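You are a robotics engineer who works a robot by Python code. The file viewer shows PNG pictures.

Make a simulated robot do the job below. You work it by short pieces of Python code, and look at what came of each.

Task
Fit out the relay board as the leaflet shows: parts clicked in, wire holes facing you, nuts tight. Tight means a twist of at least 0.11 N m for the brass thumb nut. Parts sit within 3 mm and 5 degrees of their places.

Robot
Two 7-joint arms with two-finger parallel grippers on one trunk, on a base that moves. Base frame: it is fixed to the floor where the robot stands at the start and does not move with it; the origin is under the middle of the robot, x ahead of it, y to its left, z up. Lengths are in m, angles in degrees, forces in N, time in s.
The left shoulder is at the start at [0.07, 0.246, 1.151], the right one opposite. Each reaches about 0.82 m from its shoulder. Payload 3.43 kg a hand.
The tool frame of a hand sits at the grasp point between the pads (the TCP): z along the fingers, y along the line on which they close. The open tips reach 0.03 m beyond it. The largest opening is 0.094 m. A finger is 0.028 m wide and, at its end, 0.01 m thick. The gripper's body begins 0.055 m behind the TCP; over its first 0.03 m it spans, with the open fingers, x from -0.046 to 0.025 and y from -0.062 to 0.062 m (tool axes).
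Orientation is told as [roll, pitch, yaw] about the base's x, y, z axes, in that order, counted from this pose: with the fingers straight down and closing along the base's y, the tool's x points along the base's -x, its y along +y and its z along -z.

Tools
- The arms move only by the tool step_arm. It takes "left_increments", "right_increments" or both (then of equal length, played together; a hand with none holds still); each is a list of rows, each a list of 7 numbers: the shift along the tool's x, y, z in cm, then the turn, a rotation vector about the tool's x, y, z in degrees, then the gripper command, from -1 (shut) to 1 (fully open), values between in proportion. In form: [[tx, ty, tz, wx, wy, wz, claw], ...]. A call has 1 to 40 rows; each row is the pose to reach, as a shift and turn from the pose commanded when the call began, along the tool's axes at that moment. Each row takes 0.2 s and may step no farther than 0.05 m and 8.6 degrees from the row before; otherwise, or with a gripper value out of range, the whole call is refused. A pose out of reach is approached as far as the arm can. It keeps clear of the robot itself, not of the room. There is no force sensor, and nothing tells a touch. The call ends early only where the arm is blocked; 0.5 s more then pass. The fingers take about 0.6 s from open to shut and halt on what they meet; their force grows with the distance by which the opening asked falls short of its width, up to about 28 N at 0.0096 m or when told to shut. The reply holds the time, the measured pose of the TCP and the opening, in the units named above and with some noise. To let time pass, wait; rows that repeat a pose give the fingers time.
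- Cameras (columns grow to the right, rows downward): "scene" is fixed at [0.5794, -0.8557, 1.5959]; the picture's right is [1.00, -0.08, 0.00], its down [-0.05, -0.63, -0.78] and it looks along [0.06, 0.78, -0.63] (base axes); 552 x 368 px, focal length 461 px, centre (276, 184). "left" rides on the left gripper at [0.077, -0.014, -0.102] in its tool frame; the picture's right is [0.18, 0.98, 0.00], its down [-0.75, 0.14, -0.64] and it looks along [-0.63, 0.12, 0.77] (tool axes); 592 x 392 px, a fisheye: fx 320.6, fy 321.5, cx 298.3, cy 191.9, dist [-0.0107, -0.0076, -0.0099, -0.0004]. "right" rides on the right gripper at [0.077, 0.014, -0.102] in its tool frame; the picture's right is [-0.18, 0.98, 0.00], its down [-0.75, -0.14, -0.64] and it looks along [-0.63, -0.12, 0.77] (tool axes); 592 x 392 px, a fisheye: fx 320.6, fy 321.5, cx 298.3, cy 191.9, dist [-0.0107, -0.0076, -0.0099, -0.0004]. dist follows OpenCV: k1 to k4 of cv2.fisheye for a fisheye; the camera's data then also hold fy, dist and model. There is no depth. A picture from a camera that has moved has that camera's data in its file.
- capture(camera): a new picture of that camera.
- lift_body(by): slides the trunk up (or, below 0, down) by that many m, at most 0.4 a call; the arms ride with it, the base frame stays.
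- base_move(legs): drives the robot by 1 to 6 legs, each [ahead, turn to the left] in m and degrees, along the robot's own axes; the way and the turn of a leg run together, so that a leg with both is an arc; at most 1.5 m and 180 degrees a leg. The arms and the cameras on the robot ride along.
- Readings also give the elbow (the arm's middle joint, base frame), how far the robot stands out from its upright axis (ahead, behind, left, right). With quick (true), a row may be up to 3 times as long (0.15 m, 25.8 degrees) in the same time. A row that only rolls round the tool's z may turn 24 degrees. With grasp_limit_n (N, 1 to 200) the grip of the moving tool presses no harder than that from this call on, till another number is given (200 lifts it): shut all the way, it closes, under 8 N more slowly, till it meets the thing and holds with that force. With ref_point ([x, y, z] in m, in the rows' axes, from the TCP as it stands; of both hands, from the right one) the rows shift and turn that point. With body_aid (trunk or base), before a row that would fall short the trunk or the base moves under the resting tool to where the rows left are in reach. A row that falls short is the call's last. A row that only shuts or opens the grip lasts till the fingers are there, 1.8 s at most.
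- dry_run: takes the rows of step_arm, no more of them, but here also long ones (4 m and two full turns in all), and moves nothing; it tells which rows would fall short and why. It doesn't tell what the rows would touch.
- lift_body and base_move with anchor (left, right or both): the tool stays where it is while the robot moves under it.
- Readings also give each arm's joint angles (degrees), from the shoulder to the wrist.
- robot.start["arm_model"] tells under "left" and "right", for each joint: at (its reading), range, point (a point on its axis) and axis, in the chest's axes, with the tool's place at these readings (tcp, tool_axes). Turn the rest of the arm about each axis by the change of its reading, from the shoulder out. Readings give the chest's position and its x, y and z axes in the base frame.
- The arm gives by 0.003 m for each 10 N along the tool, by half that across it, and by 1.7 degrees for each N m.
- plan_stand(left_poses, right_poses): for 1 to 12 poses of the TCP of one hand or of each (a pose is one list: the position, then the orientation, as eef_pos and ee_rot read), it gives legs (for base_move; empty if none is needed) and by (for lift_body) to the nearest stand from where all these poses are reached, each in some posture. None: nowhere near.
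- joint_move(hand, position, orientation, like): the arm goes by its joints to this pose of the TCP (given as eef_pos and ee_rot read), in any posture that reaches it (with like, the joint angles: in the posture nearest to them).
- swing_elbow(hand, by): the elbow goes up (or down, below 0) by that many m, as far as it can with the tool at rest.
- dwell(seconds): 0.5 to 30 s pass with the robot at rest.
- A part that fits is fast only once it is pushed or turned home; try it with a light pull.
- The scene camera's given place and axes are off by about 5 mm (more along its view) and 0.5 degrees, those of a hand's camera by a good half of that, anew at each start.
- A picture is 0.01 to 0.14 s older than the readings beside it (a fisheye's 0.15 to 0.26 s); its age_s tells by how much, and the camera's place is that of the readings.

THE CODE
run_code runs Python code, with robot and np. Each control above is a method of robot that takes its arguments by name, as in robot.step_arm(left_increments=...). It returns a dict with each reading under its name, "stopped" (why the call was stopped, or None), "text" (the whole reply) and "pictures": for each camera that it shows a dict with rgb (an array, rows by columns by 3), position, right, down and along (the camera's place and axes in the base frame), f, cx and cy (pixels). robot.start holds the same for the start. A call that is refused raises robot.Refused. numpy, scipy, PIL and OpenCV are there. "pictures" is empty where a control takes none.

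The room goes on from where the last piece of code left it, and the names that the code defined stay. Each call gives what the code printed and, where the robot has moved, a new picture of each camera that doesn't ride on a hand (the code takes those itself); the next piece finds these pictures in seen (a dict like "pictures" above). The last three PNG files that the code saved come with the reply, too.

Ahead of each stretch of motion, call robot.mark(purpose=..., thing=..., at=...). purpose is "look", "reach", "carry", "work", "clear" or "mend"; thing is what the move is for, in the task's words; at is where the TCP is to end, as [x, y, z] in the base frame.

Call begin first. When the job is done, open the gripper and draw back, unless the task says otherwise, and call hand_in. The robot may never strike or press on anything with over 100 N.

Request:
begin()

```text
The code runs in /workdir/runs/start0.
time: 0.0
left_eef_pos: [0.4812, 0.113, 1.1473]
left_ee_rot: [0.0, 0.0, 0.0]
left_gripper_width: 0.094
left_joint angles: [154.8, 15.4, 37.0, 93.9, -1.2, -89.7, 64.6]
left_elbow: [0.2141, 0.3096, 1.3965]
right_eef_pos: [0.2845, -0.2196, 1.1036]
right_ee_rot: [0.1, 0.0, -0.1]
right_gripper_width: 0.094
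right_joint angles: [152.0, 72.7, 61.5, 142.8, -15.2, -118.1, 107.2]
right_elbow: [0.1365, -0.5135, 1.24]
trunk travel left (down, up): [-0.731, 0.109]
robot x, y, heading: [-0.0015, 0.0016, -0.2]
stands out: [0.539, 0.272, 0.379, 0.582]
chest position: [-0.0, 0.0003, 1.1511]
chest axes: [[1.0, 0.0, -0.0001], [0.0, 1.0, 0.0001], [0.0001, -0.0001, 1.0]]
at 0 s; pictures: scene
```

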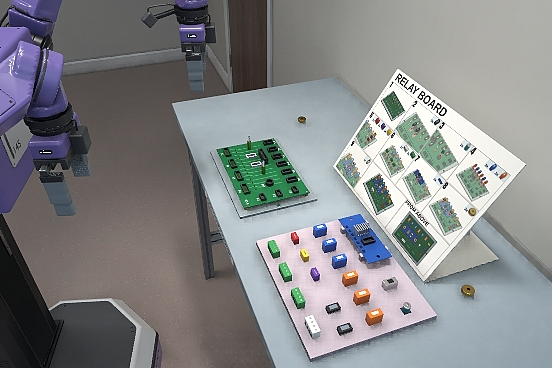

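```python
from PIL import Image
import cv2, json
print(robot.start.keys())
print({k:v for k,v in robot.start.items() if k not in('pictures','text')})
P={}
for c in ['scene','left','right']:
    r=robot.capture(camera=c)
    p=r['pictures'][c]; P[c]=p
    print(c,{k:v for k,v in p.items() if k!='rgb'})
    Image.fromarray(p['rgb']).resize((p['rgb'].shape[1]*2,p['rgb'].shape[0]*2),Image.LANCZOS).save(f'{c}.png')
```

```text
dict_keys(['stopped', 'text', 'time', 'left_eef_pos', 'left_ee_rot', 'left_gripper_width', 'left_joint angles', 'left_elbow', 'right_eef_pos', 'right_ee_rot', 'right_gripper_width', 'right_joint angles', 'right_elbow', 'trunk travel left (down, up)', 'robot x, y, heading', 'stands out', 'chest position', 'chest axes', 'pictures', 'arm_model'])
{'stopped': None, 'time': 0.0, 'left_eef_pos': [0.4812, 0.113, 1.1473], 'left_ee_rot': [0.0, 0.0, 0.0], 'left_gripper_width': 0.094, 'left_joint angles': [154.8, 15.4, 37.0, 93.9, -1.2, -89.7, 64.6], 'left_elbow': [0.2141, 0.3096, 1.3965], 'right_eef_pos': [0.2845, -0.2196, 1.1036], 'right_ee_rot': [0.1, 0.0, -0.1], 'right_gripper_width': 0.094, 'right_joint angles': [152.0, 72.7, 61.5, 142.8, -15.2, -118.1, 107.2], 'right_elbow': [0.1365, -0.5135, 1.24], 'trunk travel left (down, up)': [-0.731, 0.109], 'robot x, y, heading': [-0.0015, 0.0016, -0.2], 'stands out': [0.539, 0.272, 0.379, 0.582], 'chest position': [-0.0, 0.0003, 1.1511], 'chest axes': [[1.0, 0.0, -0.0001], [0.0, 1.0, 0.0001], [0.0001, -0.0001, 1.0]], 'arm_model': {'left': {'at': [154.82, 15.44, 36.98, 93.9, -1.17, -89.7, 64.55], 'range': [[-66.0, 170.0], [-23.0, 147.0], [-147.0, 147.0], [2.0, 144.0], [-164.0, 164.0], [-164.0, 164.0], [-172.0, 172.0]], 'point': [[0.0699, 0.1772, 0.0001], [0.0699, 0.2464, 0.0001], [0.1055, 0.2695, 0.0758], [0.212, 0.3063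, 0.2469], [0.3072, 0.2491, 0.2451], [0.4804, 0.1134, 0.1874], [0.4804, 0.1134, 0.1324]], 'axis': [[0.0, -1.0, 0.0001], [-0.9051, 0.0, 0.4253], [-0.4099, -0.2663, -0.8724], [0.454, 0.77, -0.4484], [-0.7614, 0.5966, 0.2537], [-0.7821, -0.3722, 0.4998], [-0.0005, 0.0001, 1.0]], 'slides': [False, False, False, False, False, False, False], 'tcp': [0.4805, 0.1134, -0.0026], 'tool_axes': [[-1.0, -0.0002, -0.0005], [-0.0002, 1.0, -0.0001], [0.0005, -0.0001, -1.0]]}, 'right': {'at': [151.97, 72.68, 61.46, 142.79, -15.25, -118.06, 107.23], 'range': [[-66.0, 170.0], [-23.0, 147.0], [-147.0, 147.0], [2.0, 144.0], [-164.0, 164.0], [-164.0, 164.0], [-172.0, 172.0]], 'point': [[0.0699, -0.177, 0.0001], [0.0699, -0.2462, 0.0001], [0.082, -0.3291, 0.0229], [0.1346, -0.5148, 0.0915], [0.1972, -0.4275, 0.1194], [0.2841, -0.2185, 0.1427], [0.2841, -0.2186, 0.0877]], 'axis': [[0.0, -1.0, 0.0001], [0.8827, 0.0, -0.4699], [0.1399, -0.9546, 0.2629], [-0.5612, 0.1423, 0.8154], [0.3819, 0.9185, 0.1025], [0.8271, 0.2565, -0.5002], [0.0, -0.0001, -1.0]], 'slides': [False, False, False, False, False, False, False], 'tcp': [0.2841, -0.2186, -0.0473], 'tool_axes': [[-1.0, 0.0, 0.0], [0.0, 1.0, -0.0001], [0.0, -0.0001, -1.0]]}}}
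scene {'position': array([ 0.5794, -0.8557,  1.5959]), 'right': array([ 0.9966, -0.082 ,  0.    ]), 'down': array([-0.0515, -0.6261, -0.778 ]), 'along': array([ 0.0638,  0.7754, -0.6282]), 'f': 461.1, 'cx': 276.0, 'cy': 184.0, 'age_s': 0.019}
left {'position': array([0.4028, 0.1   , 1.2492]), 'right': array([-0.1829,  0.9832, -0.0011]), 'down': array([0.7524, 0.1407, 0.6435]), 'along': array([ 0.6328,  0.1168, -0.7654]), 'f': 320.6, 'cx': 298.3, 'cy': 191.9, 'fy': 321.5, 'dist': array([-0.0107, -0.0076, -0.0099, -0.0004]), 'model': 'fisheye', 'age_s': 0.189}
right {'position': array([ 0.2068, -0.2055,  1.2054]), 'right': array([ 1.843e-01,  9.829e-01, -4.000e-04]), 'down': array([ 0.7531, -0.1409,  0.6426]), 'along': array([ 0.6316, -0.1188, -0.7661]), 'f': 320.6, 'cx': 298.3, 'cy': 191.9, 'fy': 321.5, 'dist': array([-0.0107, -0.0076, -0.0099, -0.0004]), 'model': 'fisheye', 'age_s': 0.25}
at 0 s; pictures: scene.png, left.png, right.png
```

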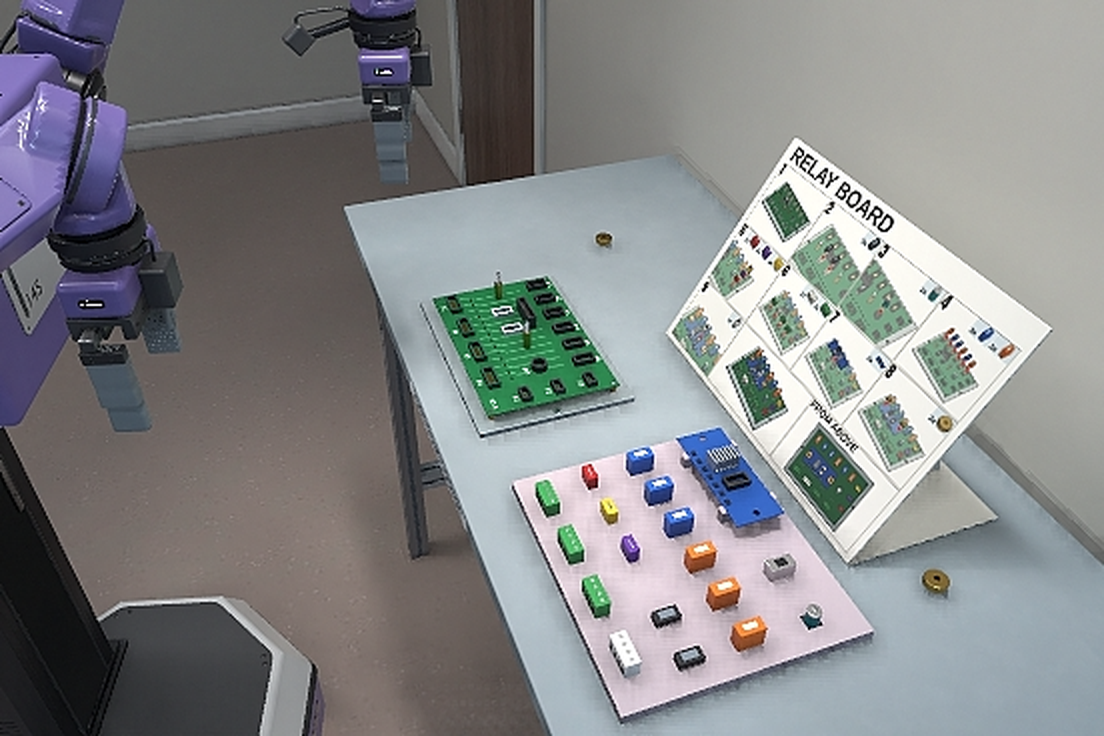

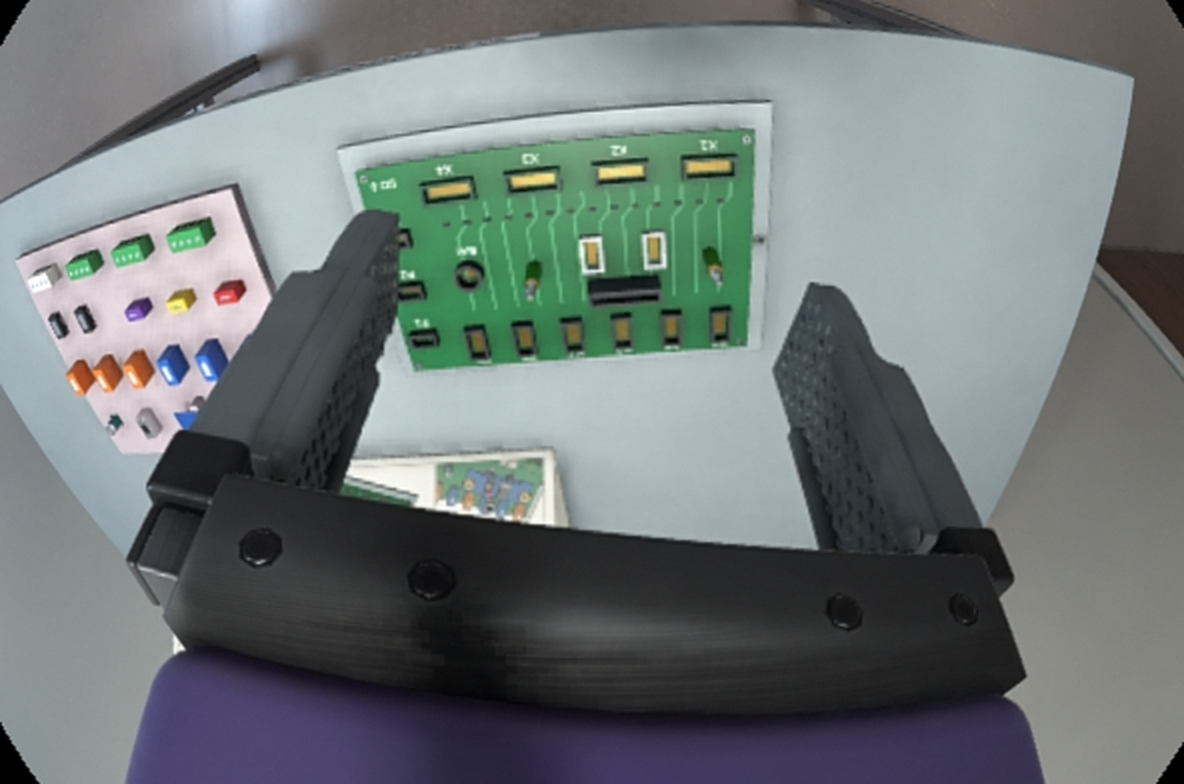

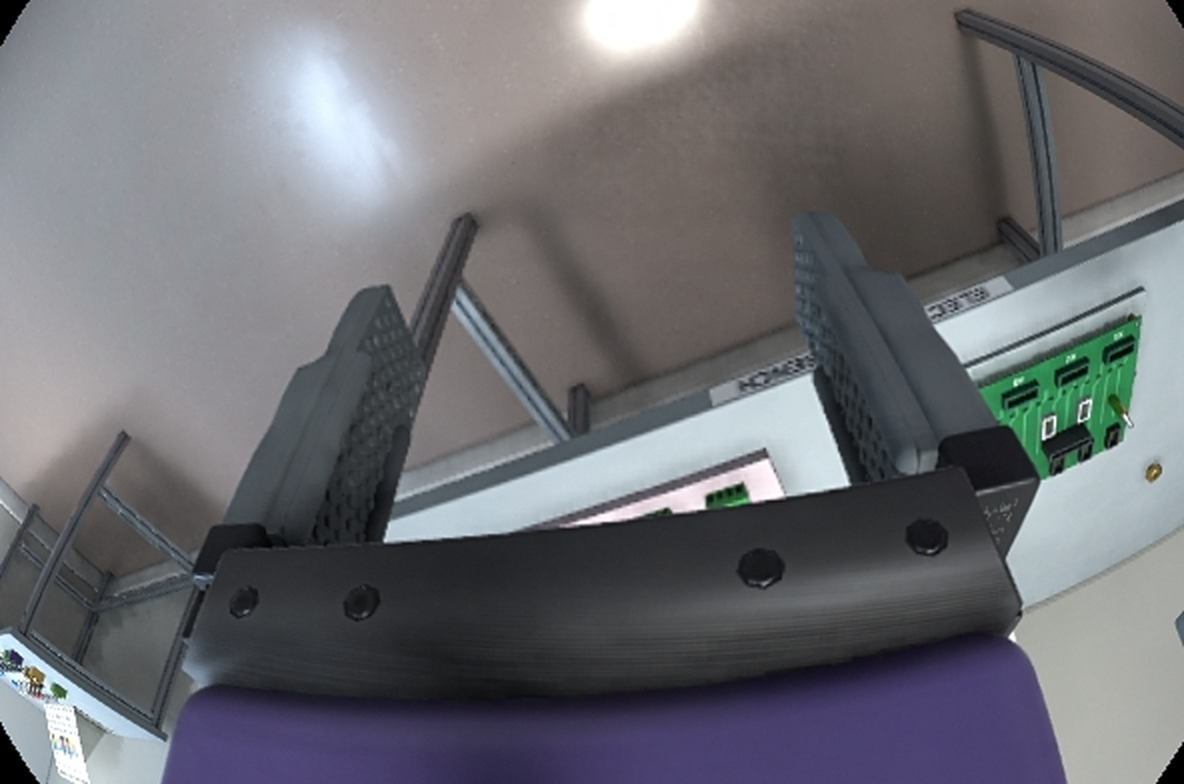

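```python
def avg(cam,n=6):
    ims=[];
    for i in range(n):
        p=robot.capture(camera=cam)['pictures'][cam]; ims.append(p['rgb'].astype(np.float32))
    q=dict(p); q['rgb']=np.clip(np.mean(ims,0)+.5,0,255).astype(np.uint8); q['std']=np.std(ims,0).mean()
    return q
def crop(p,box,s,name,rot=False):
    im=Image.fromarray(p['rgb'] if isinstance(p,dict) else p).crop(box)
    im=im.resize((int(im.width*s),int(im.height*s)),Image.BICUBIC)
    if rot: im=im.rotate(180)
    im.save(name)
S0=avg('scene',10); L0=avg('left',8); R0=avg('right',4)
print(S0['std'],L0['std'])
crop(S0,(325,60,535,290),5,'a.png')
crop(S0,(245,200,485,365),5,'b.png')
crop(S0,(195,105,335,230),7,'c.png')
print(robot.capture(camera='scene')['time'])
```

```text
0.73632526 3.5545712
Traceback (most recent call last):
  File "code2", line 18, in <module>
    print(robot.capture(camera='scene')['time'])
          ~~~~~~~~~~~~~~~~~~~~~~~~~~~~~^^^^^^^^
KeyError: 'time'
at 0 s; pictures: a.png, b.png, c.png
```

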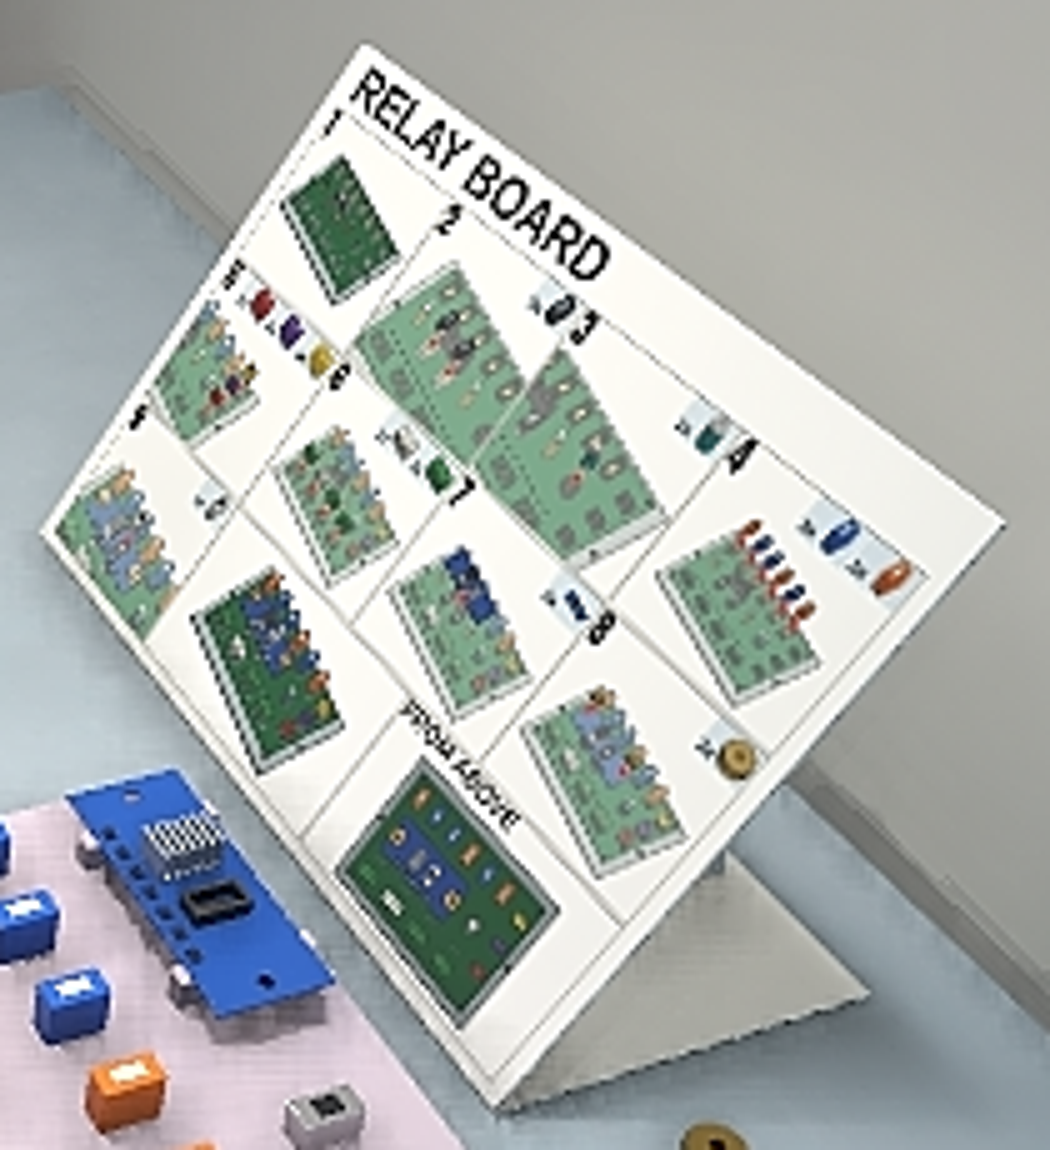

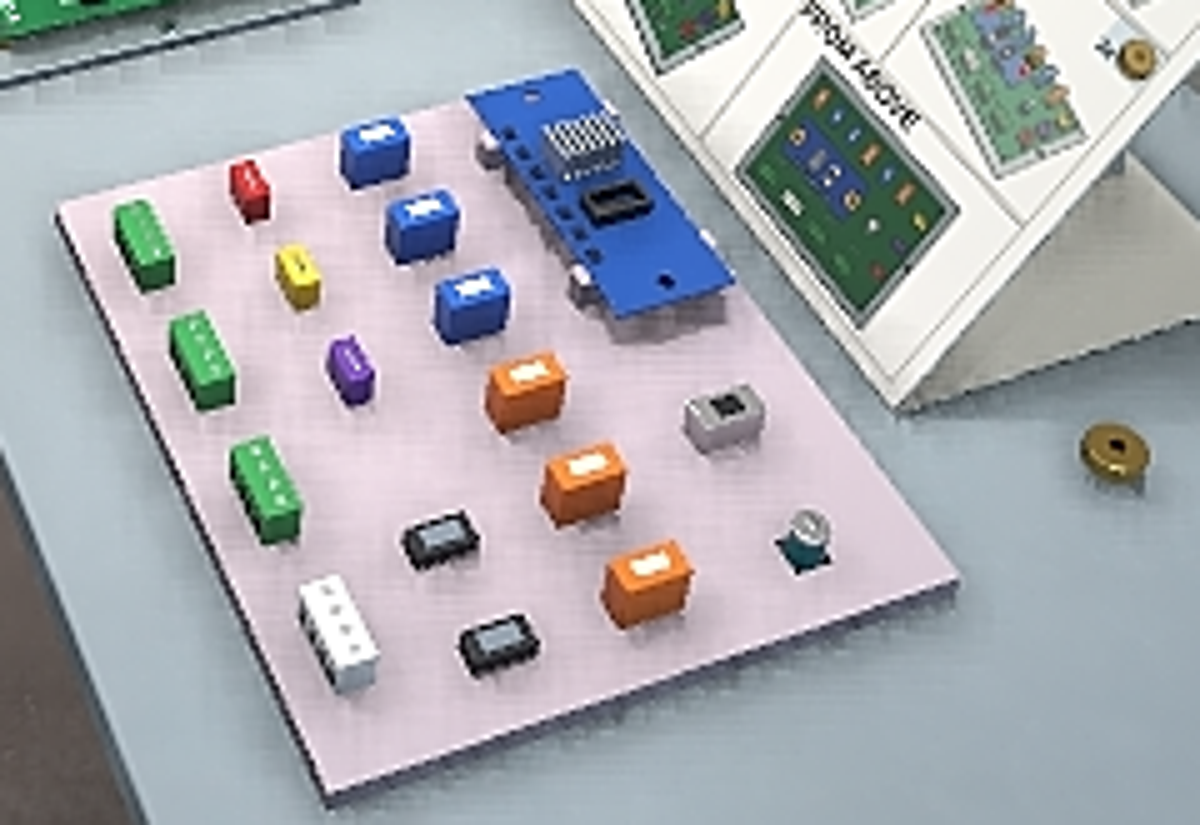

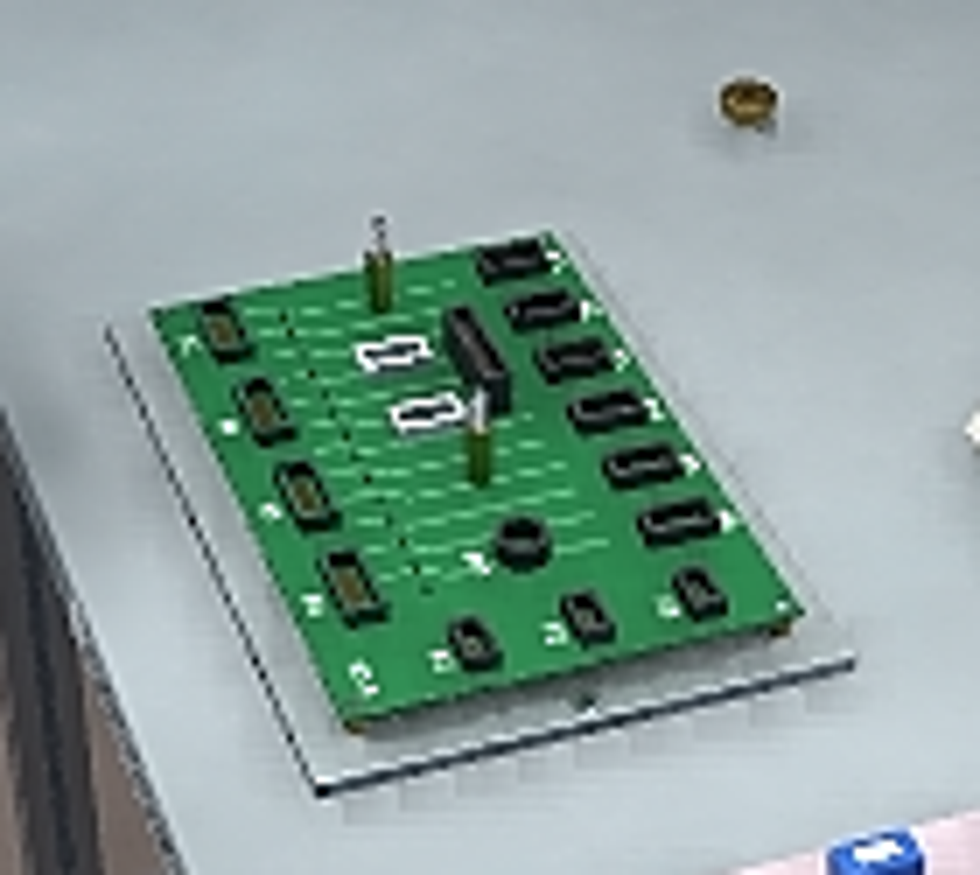

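```python
from scipy.spatial.transform import Rotation as Rot
from scipy.optimize import least_squares
np.set_printoptions(precision=4,suppress=True,linewidth=160)
def camR(p): return np.array([p['right'],p['down'],p['along']])
def proj(p,X):
    X=np.asarray(X,float); c=(X-p['position'])@camR(p).T
    if p.get('model')=='fisheye':
        r=np.hypot(c[...,0],c[...,1]); th=np.arctan2(r,c[...,2]); k=p['dist']
        td=th*(1+k[0]*th**2+k[1]*th**4+k[2]*th**6+k[3]*th**8); s=td/np.maximum(r,1e-12)
        return np.stack([p['f']*c[...,0]*s+p['cx'],p['fy']*c[...,1]*s+p['cy']],-1)
    return np.stack([p['f']*c[...,0]/c[...,2]+p['cx'],p['f']*c[...,1]/c[...,2]+p['cy']],-1)
def ray(p,uv):
    uv=np.asarray(uv,float)
    x=(uv[...,0]-p['cx'])/p['f']; y=(uv[...,1]-p['cy'])/p.get('fy',p['f'])
    if p.get('model')=='fisheye':
        td=np.hypot(x,y); th=td.copy(); k=p['dist']
        for i in range(20): th=td/(1+k[0]*th**2+k[1]*th**4+k[2]*th**6+k[3]*th**8)
        s=np.sin(th)/np.maximum(td,1e-12); d=np.stack([x*s,y*s,np.cos(th)],-1)
    else:
        d=np.stack([x,y,np.ones_like(x)],-1); d/=np.linalg.norm(d,axis=-1,keepdims=True)
    return d@camR(p)
def onz(p,uv,z):
    d=ray(p,uv); t=(z-p['position'][2])/d[...,2]; return p['position']+d*t[...,None]
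def tri(obs):
    A=np.zeros((3,3));b=np.zeros(3)
    for p,uv in obs:
        d=ray(p,uv); M=np.eye(3)-np.outer(d,d); A+=M; b+=M@p['position']
    X=np.linalg.solve(A,b); return X,[proj(p,X)-uv for p,uv in obs]
src=np.float32([[325+362/5,60+42/5],[325+1006/5,60+522/5],[325+497/5,60+1108/5],[325+38/5,60+530/5]])-0.5
H=cv2.getPerspectiveTransform(src,np.float32([[0,0],[1400,0],[1400,1000],[0,1000]]))
Image.fromarray(cv2.warpPerspective(S0['rgb'],H,(1400,1000),flags=cv2.INTER_CUBIC)).save('a.png')
crop(L0,(160,40,400,200),5,'b.png')
crop(L0,(0,80,150,240),6,'c.png')
```

```text
at 0 s; pictures: a.png, b.png, c.png
```

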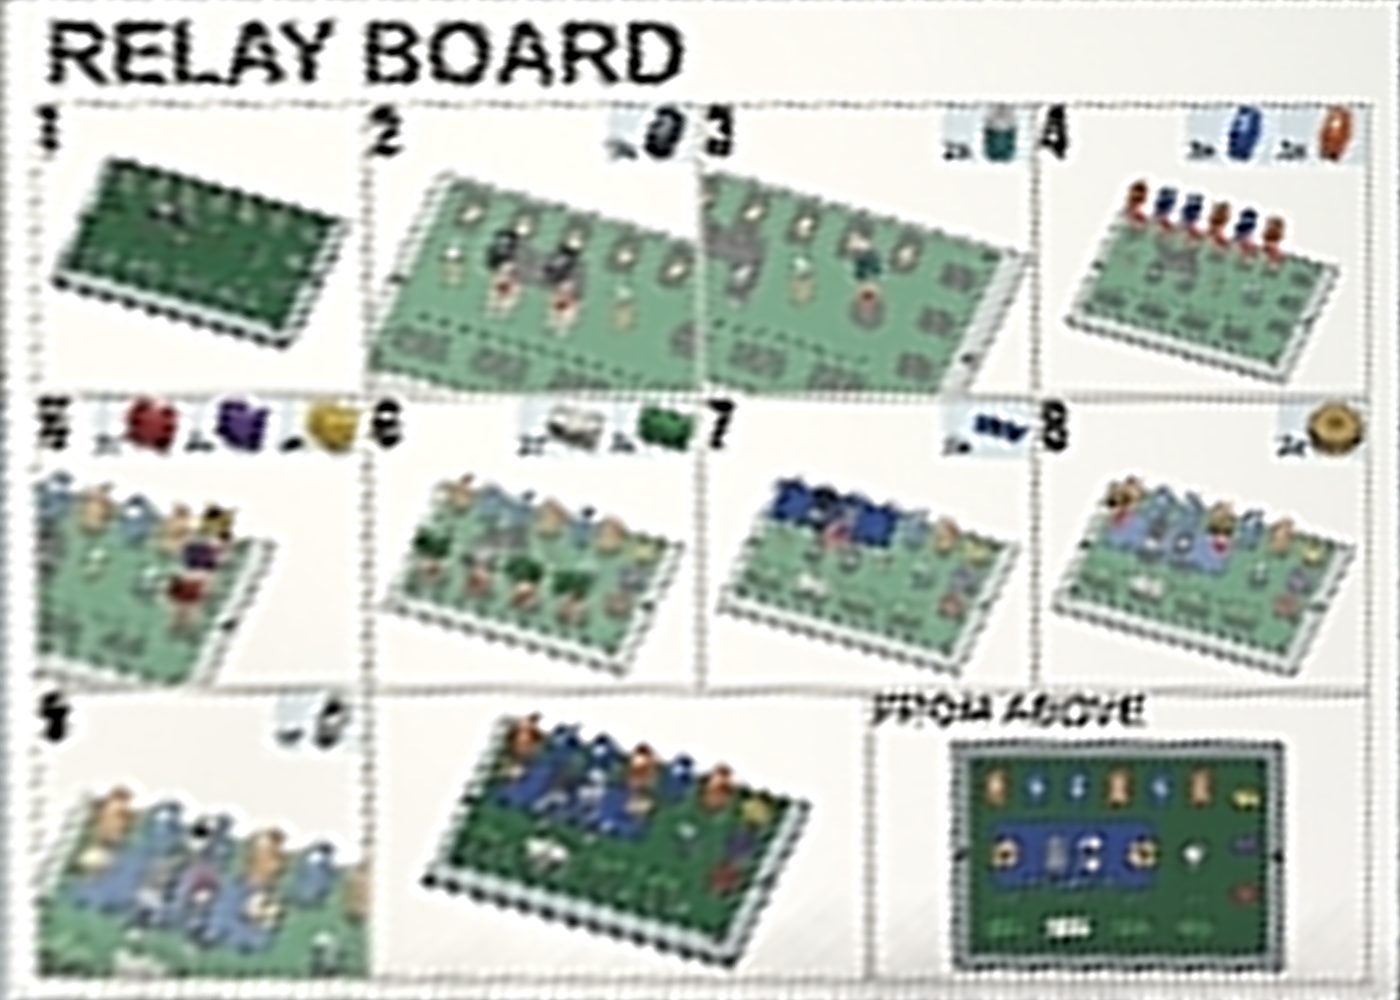

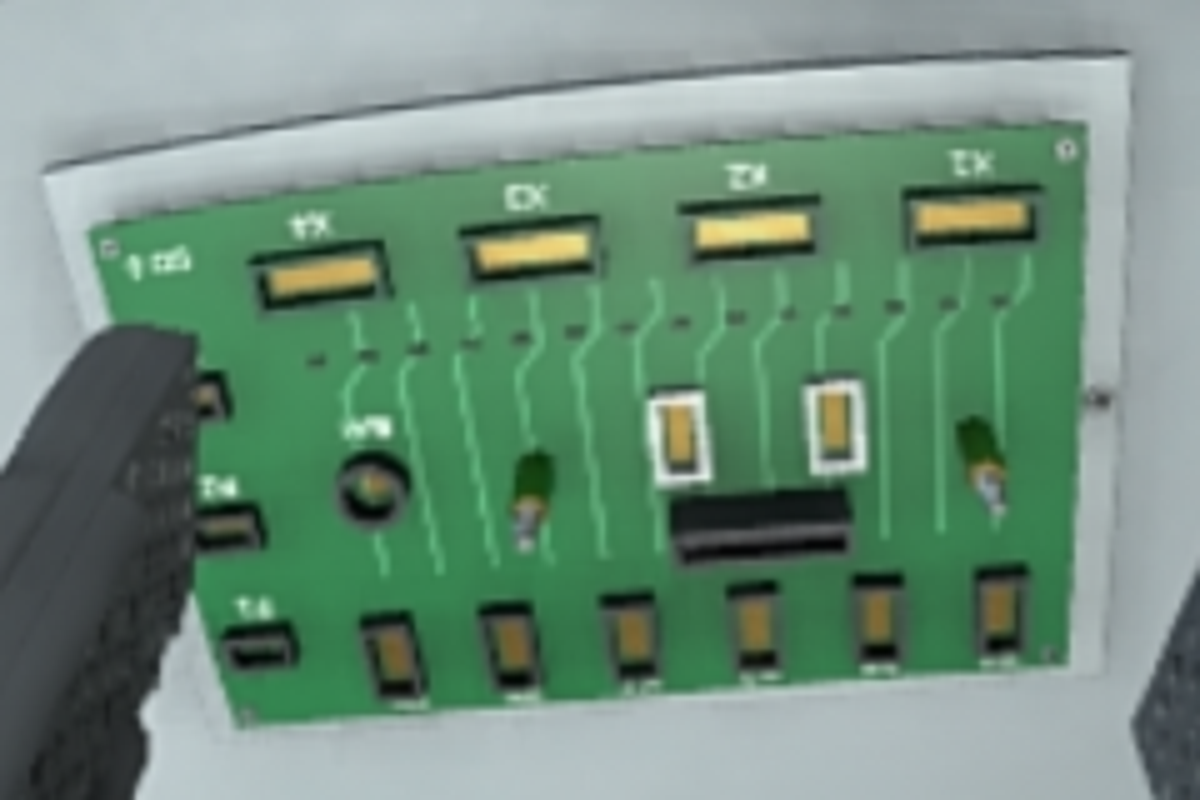

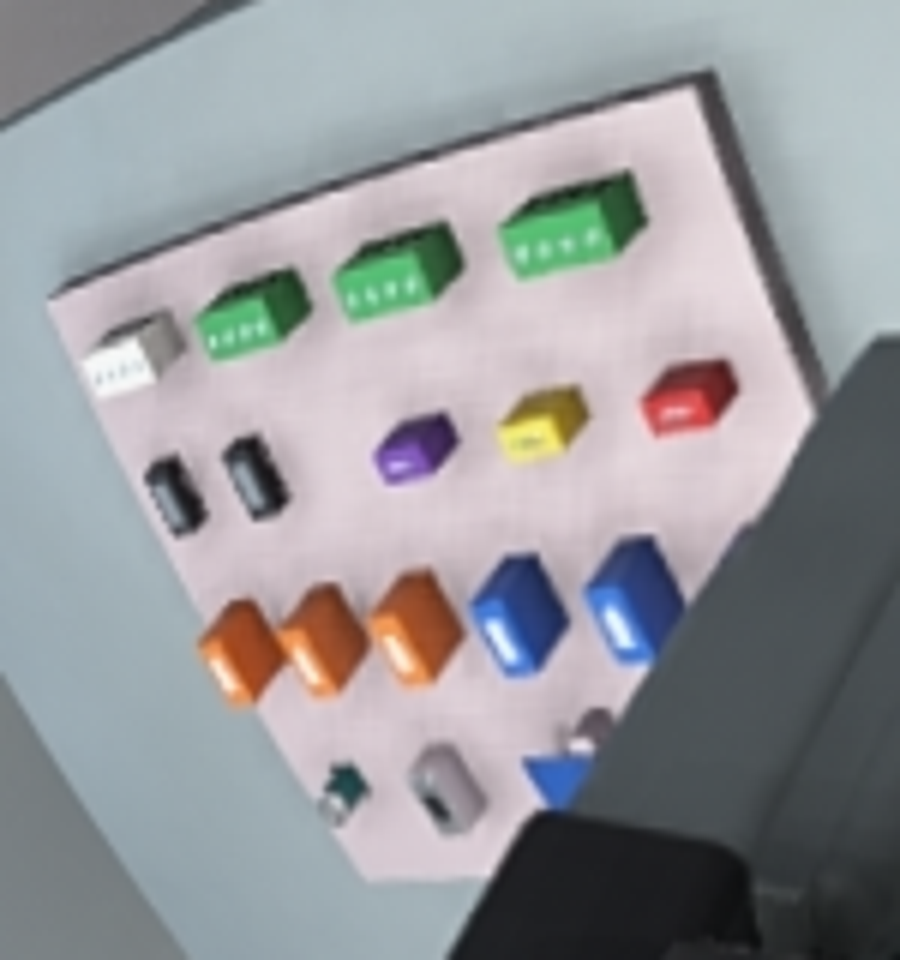

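```python
def U(off,s): return lambda u,v: np.array([off[0]+u/s-.5,off[1]+v/s-.5])
l=U((160,40),5); s=U((195,105),7); l2=U((0,80),6); s2=U((245,200),5); r2=U((0,0),2)
for n,a,b in [('plate NR',l(45,172),s(320,788)),('plate NL',l(1128,55),s(107,325)),('pcb NR',l(88,228),s(350,722)),('pcb NL',l(1087,122),s(150,312)),('pcb FL',l(1069,663),s(552,232)),('pcb FR',l(238,727),s(803,612)),
 ('studL',l(995,508),s(379,220)),('studR',l(524,542),s(480,392)),('cap',l(372,495),s(522,538)),
 ('tray NL',l2(697,85),s2(57,207)),('tray NR',l2(50,298),s2(328,793)),('tray FR',l2(368,880),s2(958,580)),
 ('red',l2(680,412),s2(250,178)),('yel',l2(528,442),s2(298,262)),('pur',l2(400,467),s2(351,358)),('white',l2(117,375),s2(338,616)),('or3',l2(217,675),s2(650,564)),('blue2',l2(617,625),s2(425,206)),
 ('table corner',r2(1133,76),r2(345,207))]:
    X,e=tri([(L0,a),(S0,b)]); print(n,X,np.round(e,1).tolist())
X,e=tri([(R0,r2(1153,471)),(S0,r2(604,239))]);print('nutL',X,e)
```

```text
plate NR [ 0.5608 -0.0505  0.8486] [[-0.1, -0.2], [0.1, -0.1]]
plate NL [0.4811 0.226  0.852 ] [[-0.1, -0.1], [0.0, -0.1]]
pcb NR [ 0.5715 -0.0329  0.8617] [[-0.0, 0.3], [-0.1, 0.0]]
pcb NL [0.4992 0.2174 0.8631] [[-0.1, 0.2], [-0.1, -0.0]]
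pcb FL [0.6638 0.2649 0.8612] [[-0.1, 0.1], [-0.1, -0.0]]
pcb FR [0.7343 0.0132 0.862 ] [[-0.2, -0.6], [0.3, -0.3]]
studL [0.5918 0.212  0.905 ] [[-0.1, 0.3], [-0.1, 0.0]]
studR [0.6246 0.0967 0.9036] [[-0.1, 0.0], [-0.0, -0.0]]
cap [0.637  0.0524 0.8705] [[-0.2, -0.4], [0.2, -0.2]]
tray NL [ 0.5945 -0.1359  0.8535] [[-0.2, -0.5], [0.3, -0.2]]
tray NR [ 0.676  -0.4258  0.8532] [[-0.2, -0.7], [0.8, -0.4]]
tray FR [ 0.9277 -0.3568  0.8527] [[-0.3, -1.2], [1.1, -1.0]]
red [ 0.6796 -0.1428  0.8718] [[-0.2, -0.5], [0.3, -0.2]]
yel [ 0.6941 -0.1957  0.8739] [[-0.2, -0.7], [0.4, -0.3]]
pur [ 0.7092 -0.2486  0.8732] [[-0.2, -0.8], [0.6, -0.4]]
white [ 0.6867 -0.3697  0.8754] [[-0.2, -0.9], [0.9, -0.5]]
or3 [ 0.8022 -0.3617  0.8819] [[-0.2, -0.5], [0.5, -0.3]]
blue2 [ 0.7509 -0.1741  0.88  ] [[-0.1, -0.2], [0.1, -0.1]]
table corner [0.3469 0.5168 0.8495] [[-0.2, 0.9], [-0.5, 0.0]]
nutL [0.761  0.3819 0.8488] [array([0.0215, 0.1136]), array([-0.044 ,  0.0314])]
at 0 s; pictures: none, as the robot has not moved
```

```python
for i in range(4):
    r=robot.capture(camera='right'); p=r['pictures']['right']; print(p['position'],p['along'],p['right'])
print(r.keys(), r['text'])
A=np.radians(16.0); Rb=Rot.from_euler('z',A).as_matrix()
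def W(u,v,z): return Rb@np.array([u,v,z])
def B(X): return np.asarray(X)@Rb
def ortho(p,u0,u1,v0,v1,z,res=0.0003,grid=0.01,name=None,lab=True):
    us=np.arange(u1,u0,-res); vs=np.arange(v1,v0,-res)
    VV,UU=np.meshgrid(vs,us); X=np.stack([UU,VV,np.full_like(UU,z)],-1)@Rb.T
    uv=proj(p,X).astype(np.float32)
    im=cv2.remap(p['rgb'],uv[...,0],uv[...,1],cv2.INTER_CUBIC)
    if grid:
        for g in np.arange(np.ceil(u0/grid),np.floor(u1/grid)+1)*grid:
            y=int(round((u1-g)/res)); cv2.line(im,(0,y),(10,y),(255,0,0),1)
            if lab: cv2.putText(im,f'{g:.3f}',(12,y+4),0,0.35,(255,0,0),1)
        for i,g in enumerate(np.arange(np.ceil(v0/grid),np.floor(v1/grid)+1)*grid):
            x=int(round((v1-g)/res)); cv2.line(im,(x,0),(x,10),(255,0,0),1)
            if lab and i%2==0: cv2.putText(im,f'{g:.2f}',(x-18,22),0,0.35,(255,0,0),1)
    if name: Image.fromarray(im).save(name)
    return im
ortho(L0,0.51,0.74,-0.22,0.10,0.868,name='a.png')
ortho(S0,0.50,0.92,-0.66,-0.26,0.875,res=0.0004,name='b.png')
print('nutR',B(onz(S0,r2(936,580),0.852)))
for n,uv in [('lf BL',(325+38/5,60+530/5)),('lf BR',(325+497/5,60+1108/5)),('foot',(325+868/5,60+995/5))]: print(n,B(onz(S0,uv,0.847)))
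for z in (0.2,0.25,0.3): print('base',onz(S0,r2(315,668),z),onz(S0,r2(248,602),z))
print('leg',B(onz(S0,r2(418,555),0)),B(onz(R0,r2(466,215),0)),B(onz(R0,r2(962,14),0)),B(onz(R0,r2(580,388),0)))
```

```text
[ 0.2068 -0.2055  1.2054] [ 0.6316 -0.1188 -0.7661] [ 0.1843  0.9829 -0.0004]
[ 0.2068 -0.2055  1.2054] [ 0.6316 -0.1188 -0.7661] [ 0.1843  0.9829 -0.0004]
[ 0.2068 -0.2055  1.2054] [ 0.6316 -0.1188 -0.7661] [ 0.1843  0.9829 -0.0004]
[ 0.2068 -0.2055  1.2054] [ 0.6316 -0.1188 -0.7661] [ 0.1843  0.9829 -0.0004]
dict_keys(['stopped', 'text', 'taken', 'pictures']) taken
nutR [ 0.8865 -0.5703  0.852 ]
lf BL [ 0.8204 -0.0962  0.847 ]
lf BR [ 0.8208 -0.5198  0.847 ]
foot [ 1.0062 -0.5243  0.847 ]
base [0.2463 0.0854 0.2   ] [0.1075 0.2348 0.2   ]
base [0.2582 0.0517 0.25  ] [0.1244 0.1958 0.25  ]
base [0.2702 0.0179 0.3   ] [0.1413 0.1567 0.3   ]
leg [0.5108 0.3614 0.    ] [ 0.5136 -0.7468  0.    ] [0.5141 0.3663 0.    ] [ 1.0357 -0.7515  0.    ]
at 0 s; pictures: a.png, b.png
```

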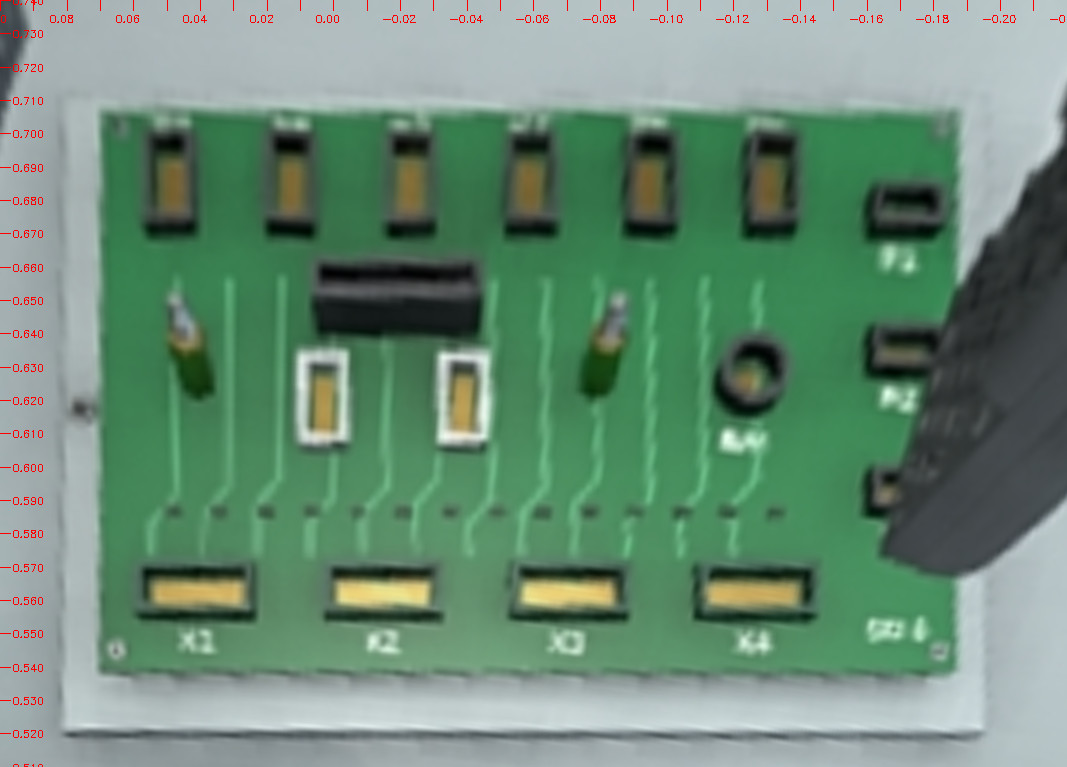

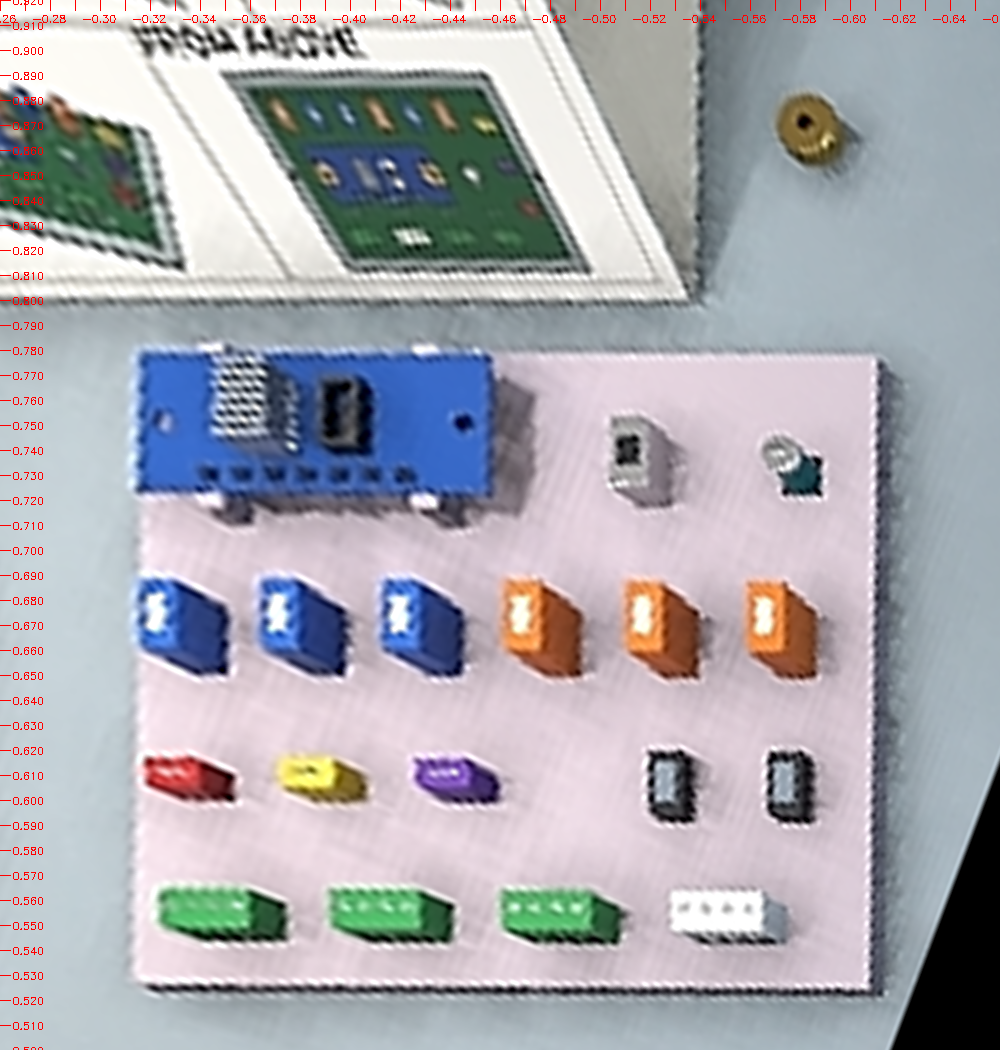

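```python
R_down=np.diag([-1.,1,-1])
def Rrpy(rpy): return Rot.from_euler('xyz',rpy,degrees=True).as_matrix()@R_down
def rpy(R): return Rot.from_matrix(R@R_down.T).as_euler('xyz',degrees=True)
def orth(M):
    u,_,vt=np.linalg.svd(M); return u@vt
MR={'right':orth(camR(R0)@R_down),'left':orth(camR(L0)@R_down)}   # rows: camera axes in tool frame
MP={'right':np.array([0.077,0.014,-0.102]),'left':np.array([0.077,-0.014,-0.102])}
def tool_of(p,h):
    R=orth(camR(p)).T@MR[h]; return p['position']-R@MP[h],R
def pose(h):
    return tool_of(robot.capture(camera=h)['pictures'][h],h)
print(pose('right'),pose('left'))
robot.mark(purpose='reach',thing='first black chip on the tray',at=W(0.61,-0.52,0.89).tolist())
r=robot.base_move(legs=[[0.21,16]])
print(r['text'])
for h in ('left','right'):
    t,R=pose(h); print(h,t,B(t),rpy(R))
L1=avg('left',8); R1=avg('right',8)
crop(L1,(0,0,592,392),2,'a.png',True); crop(R1,(0,0,592,392),2,'b.png',True)
```

```text
(array([ 0.2838, -0.2195,  1.1034]), array([[-1.,  0.,  0.],
       [-0.,  1.,  0.],
       [ 0., -0., -1.]])) (array([0.4798, 0.114 , 1.1472]), array([[-1., -0., -0.],
       [ 0.,  1., -0.],
       [-0.,  0., -1.]]))
time: 2.3
left_eef_pos: [0.634, 0.2678, 1.1481]
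left_ee_rot: [0.0, 0.0, 15.9]
left_gripper_width: 0.094
left_joint angles: [154.9, 15.4, 37.0, 94.0, -1.2, -89.7, 64.5]
left_elbow: [0.3265, 0.379, 1.3961]
right_eef_pos: [0.537, -0.1061, 1.1029]
right_ee_rot: [0.0, -0.1, 15.9]
right_gripper_width: 0.094
right_joint angles: [152.0, 72.7, 61.4, 142.8, -15.3, -118.1, 107.2]
right_elbow: [0.4774, -0.4282, 1.2415]
trunk travel left (down, up): [-0.731, 0.109]
robot x, y, heading: [0.2025, 0.0291, 16.0]
stands out: [0.537, 0.272, 0.379, 0.583]
chest position: [0.2031, 0.0285, 1.1492]
chest axes: [[0.9618, 0.2739, 0.0009], [-0.2739, 0.9618, 0.0004], [-0.0008, -0.0006, 1.0]]
left [0.6336 0.2679 1.1477] [0.6829 0.0828 1.1477] [ 0.041   0.0103 16.0041]
right [ 0.5369 -0.1045  1.1036] [ 0.4873 -0.2485  1.1036] [ 0.0489 -0.0975 15.9271]
at 2 s; pictures: scene, a.png, b.png
```

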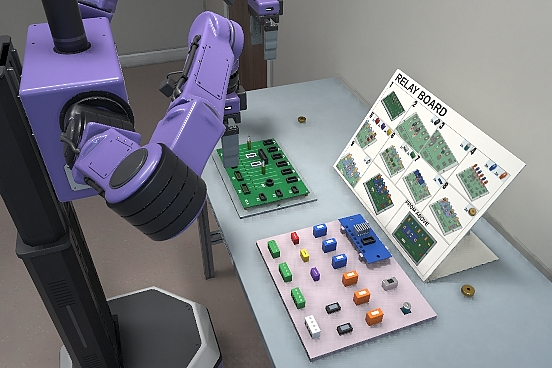

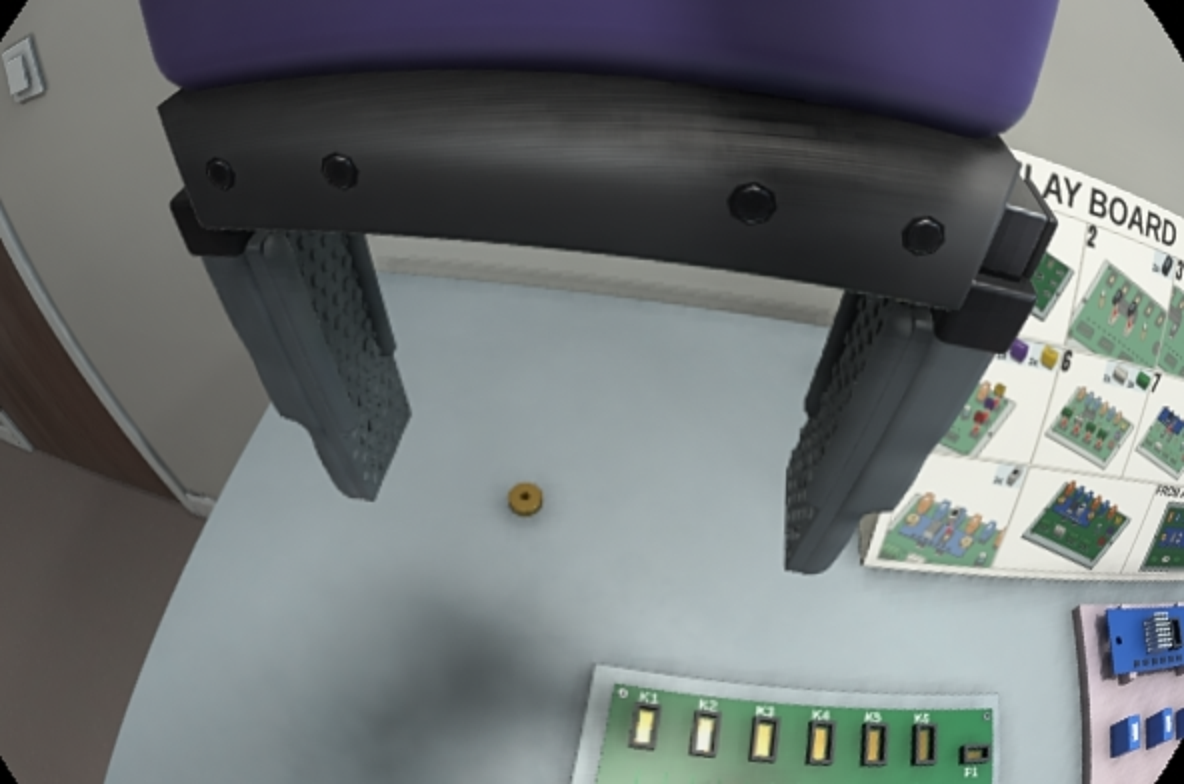

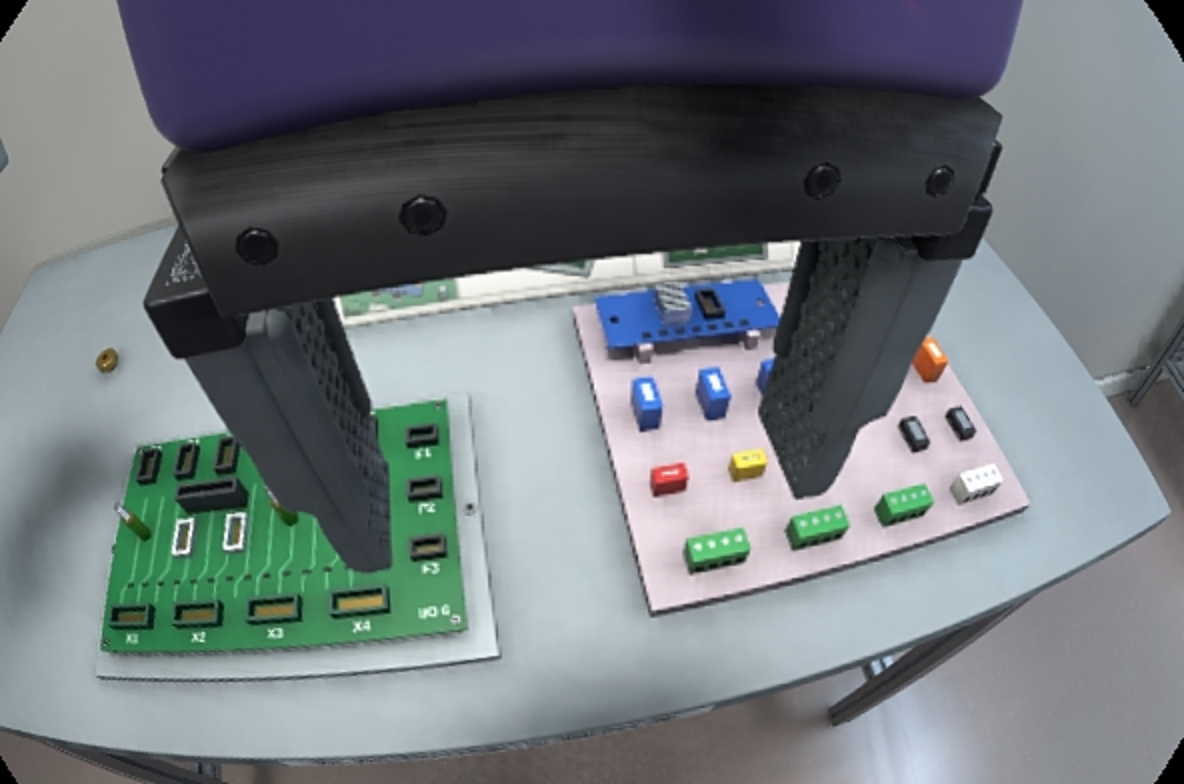

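```python
for i in range(3):
    t,R=pose('right'); print(t,rpy(R))
print(R1['position'])
ortho(R1,0.50,0.80,-0.62,-0.27,0.868,res=0.0003,name='a.png')
ortho(R1,0.51,0.74,-0.22,0.10,0.868,name='b.png')
crop(L1,(0,90,165,330),5,'c.png',True)
def Ryaw(yaw): return Rrpy([0,0,yaw])
CMD={'right':(np.array([0.5369,-0.1053,1.1034]),Ryaw(15.9)),'left':(np.array([0.6338,0.2677,1.1477]),Ryaw(15.9))}
def row(h,t,R,g):
    t0,R0_=CMD[h]
    return list(R0_.T@(np.asarray(t)-t0)*100)+list(Rot.from_matrix(R0_.T@R).as_rotvec(degrees=True))+[g]
for n,(u,v,z) in dict(ic=(0.61,-0.52,0.89),cap=(0.735,-0.57,0.89),near=(0.555,-0.335,0.89),k1=(0.686,0.048,0.9),x1=(0.562,0.04,0.9),db=(0.755,-0.35,0.91),nutR=(0.8865,-0.57,0.88)).items():
    r=robot.dry_run(right_increments=[row('right',W(u,v,z),Ryaw(16),0)]); print(n,r['text'])
```

```text
[ 0.5369 -0.1045  1.1036] [ 0.0489 -0.0975 15.9271]
[ 0.5369 -0.1045  1.1036] [ 0.0489 -0.0975 15.9271]
[ 0.5369 -0.1045  1.1036] [ 0.0489 -0.0975 15.9271]
[ 0.4589 -0.1123  1.2055]
ic every row is in reach
cap every row is in reach
near right hand would fall short: row 1 (row 1: joint 4 at its end (1 is at the shoulder); short by 0.204 m and 0.0 degrees; another posture of the arm reaches the last pose; with body_aid the robot looks for a place from which the rows are in reach)
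k1 right hand would fall short: row 1 (row 1: the arm would meet the other arm; short by 0.094 m and 0.0 degrees; the last pose is in reach with the trunk moved by 0.05 m; with body_aid the robot looks for a place from which the rows are in reach)
x1 every row is in reach
db every row is in reach
nutR right hand would fall short: row 1 (row 1: the arm is stretched; short by 0.064 m and 0.0 degrees; no clear posture reaches the last pose from here; it does with the base 0.2 m ahead and 0.0 to the left; with body_aid the robot looks for a place from which the rows are in reach)
at 2 s; pictures: scene, a.png, b.png, c.png
```

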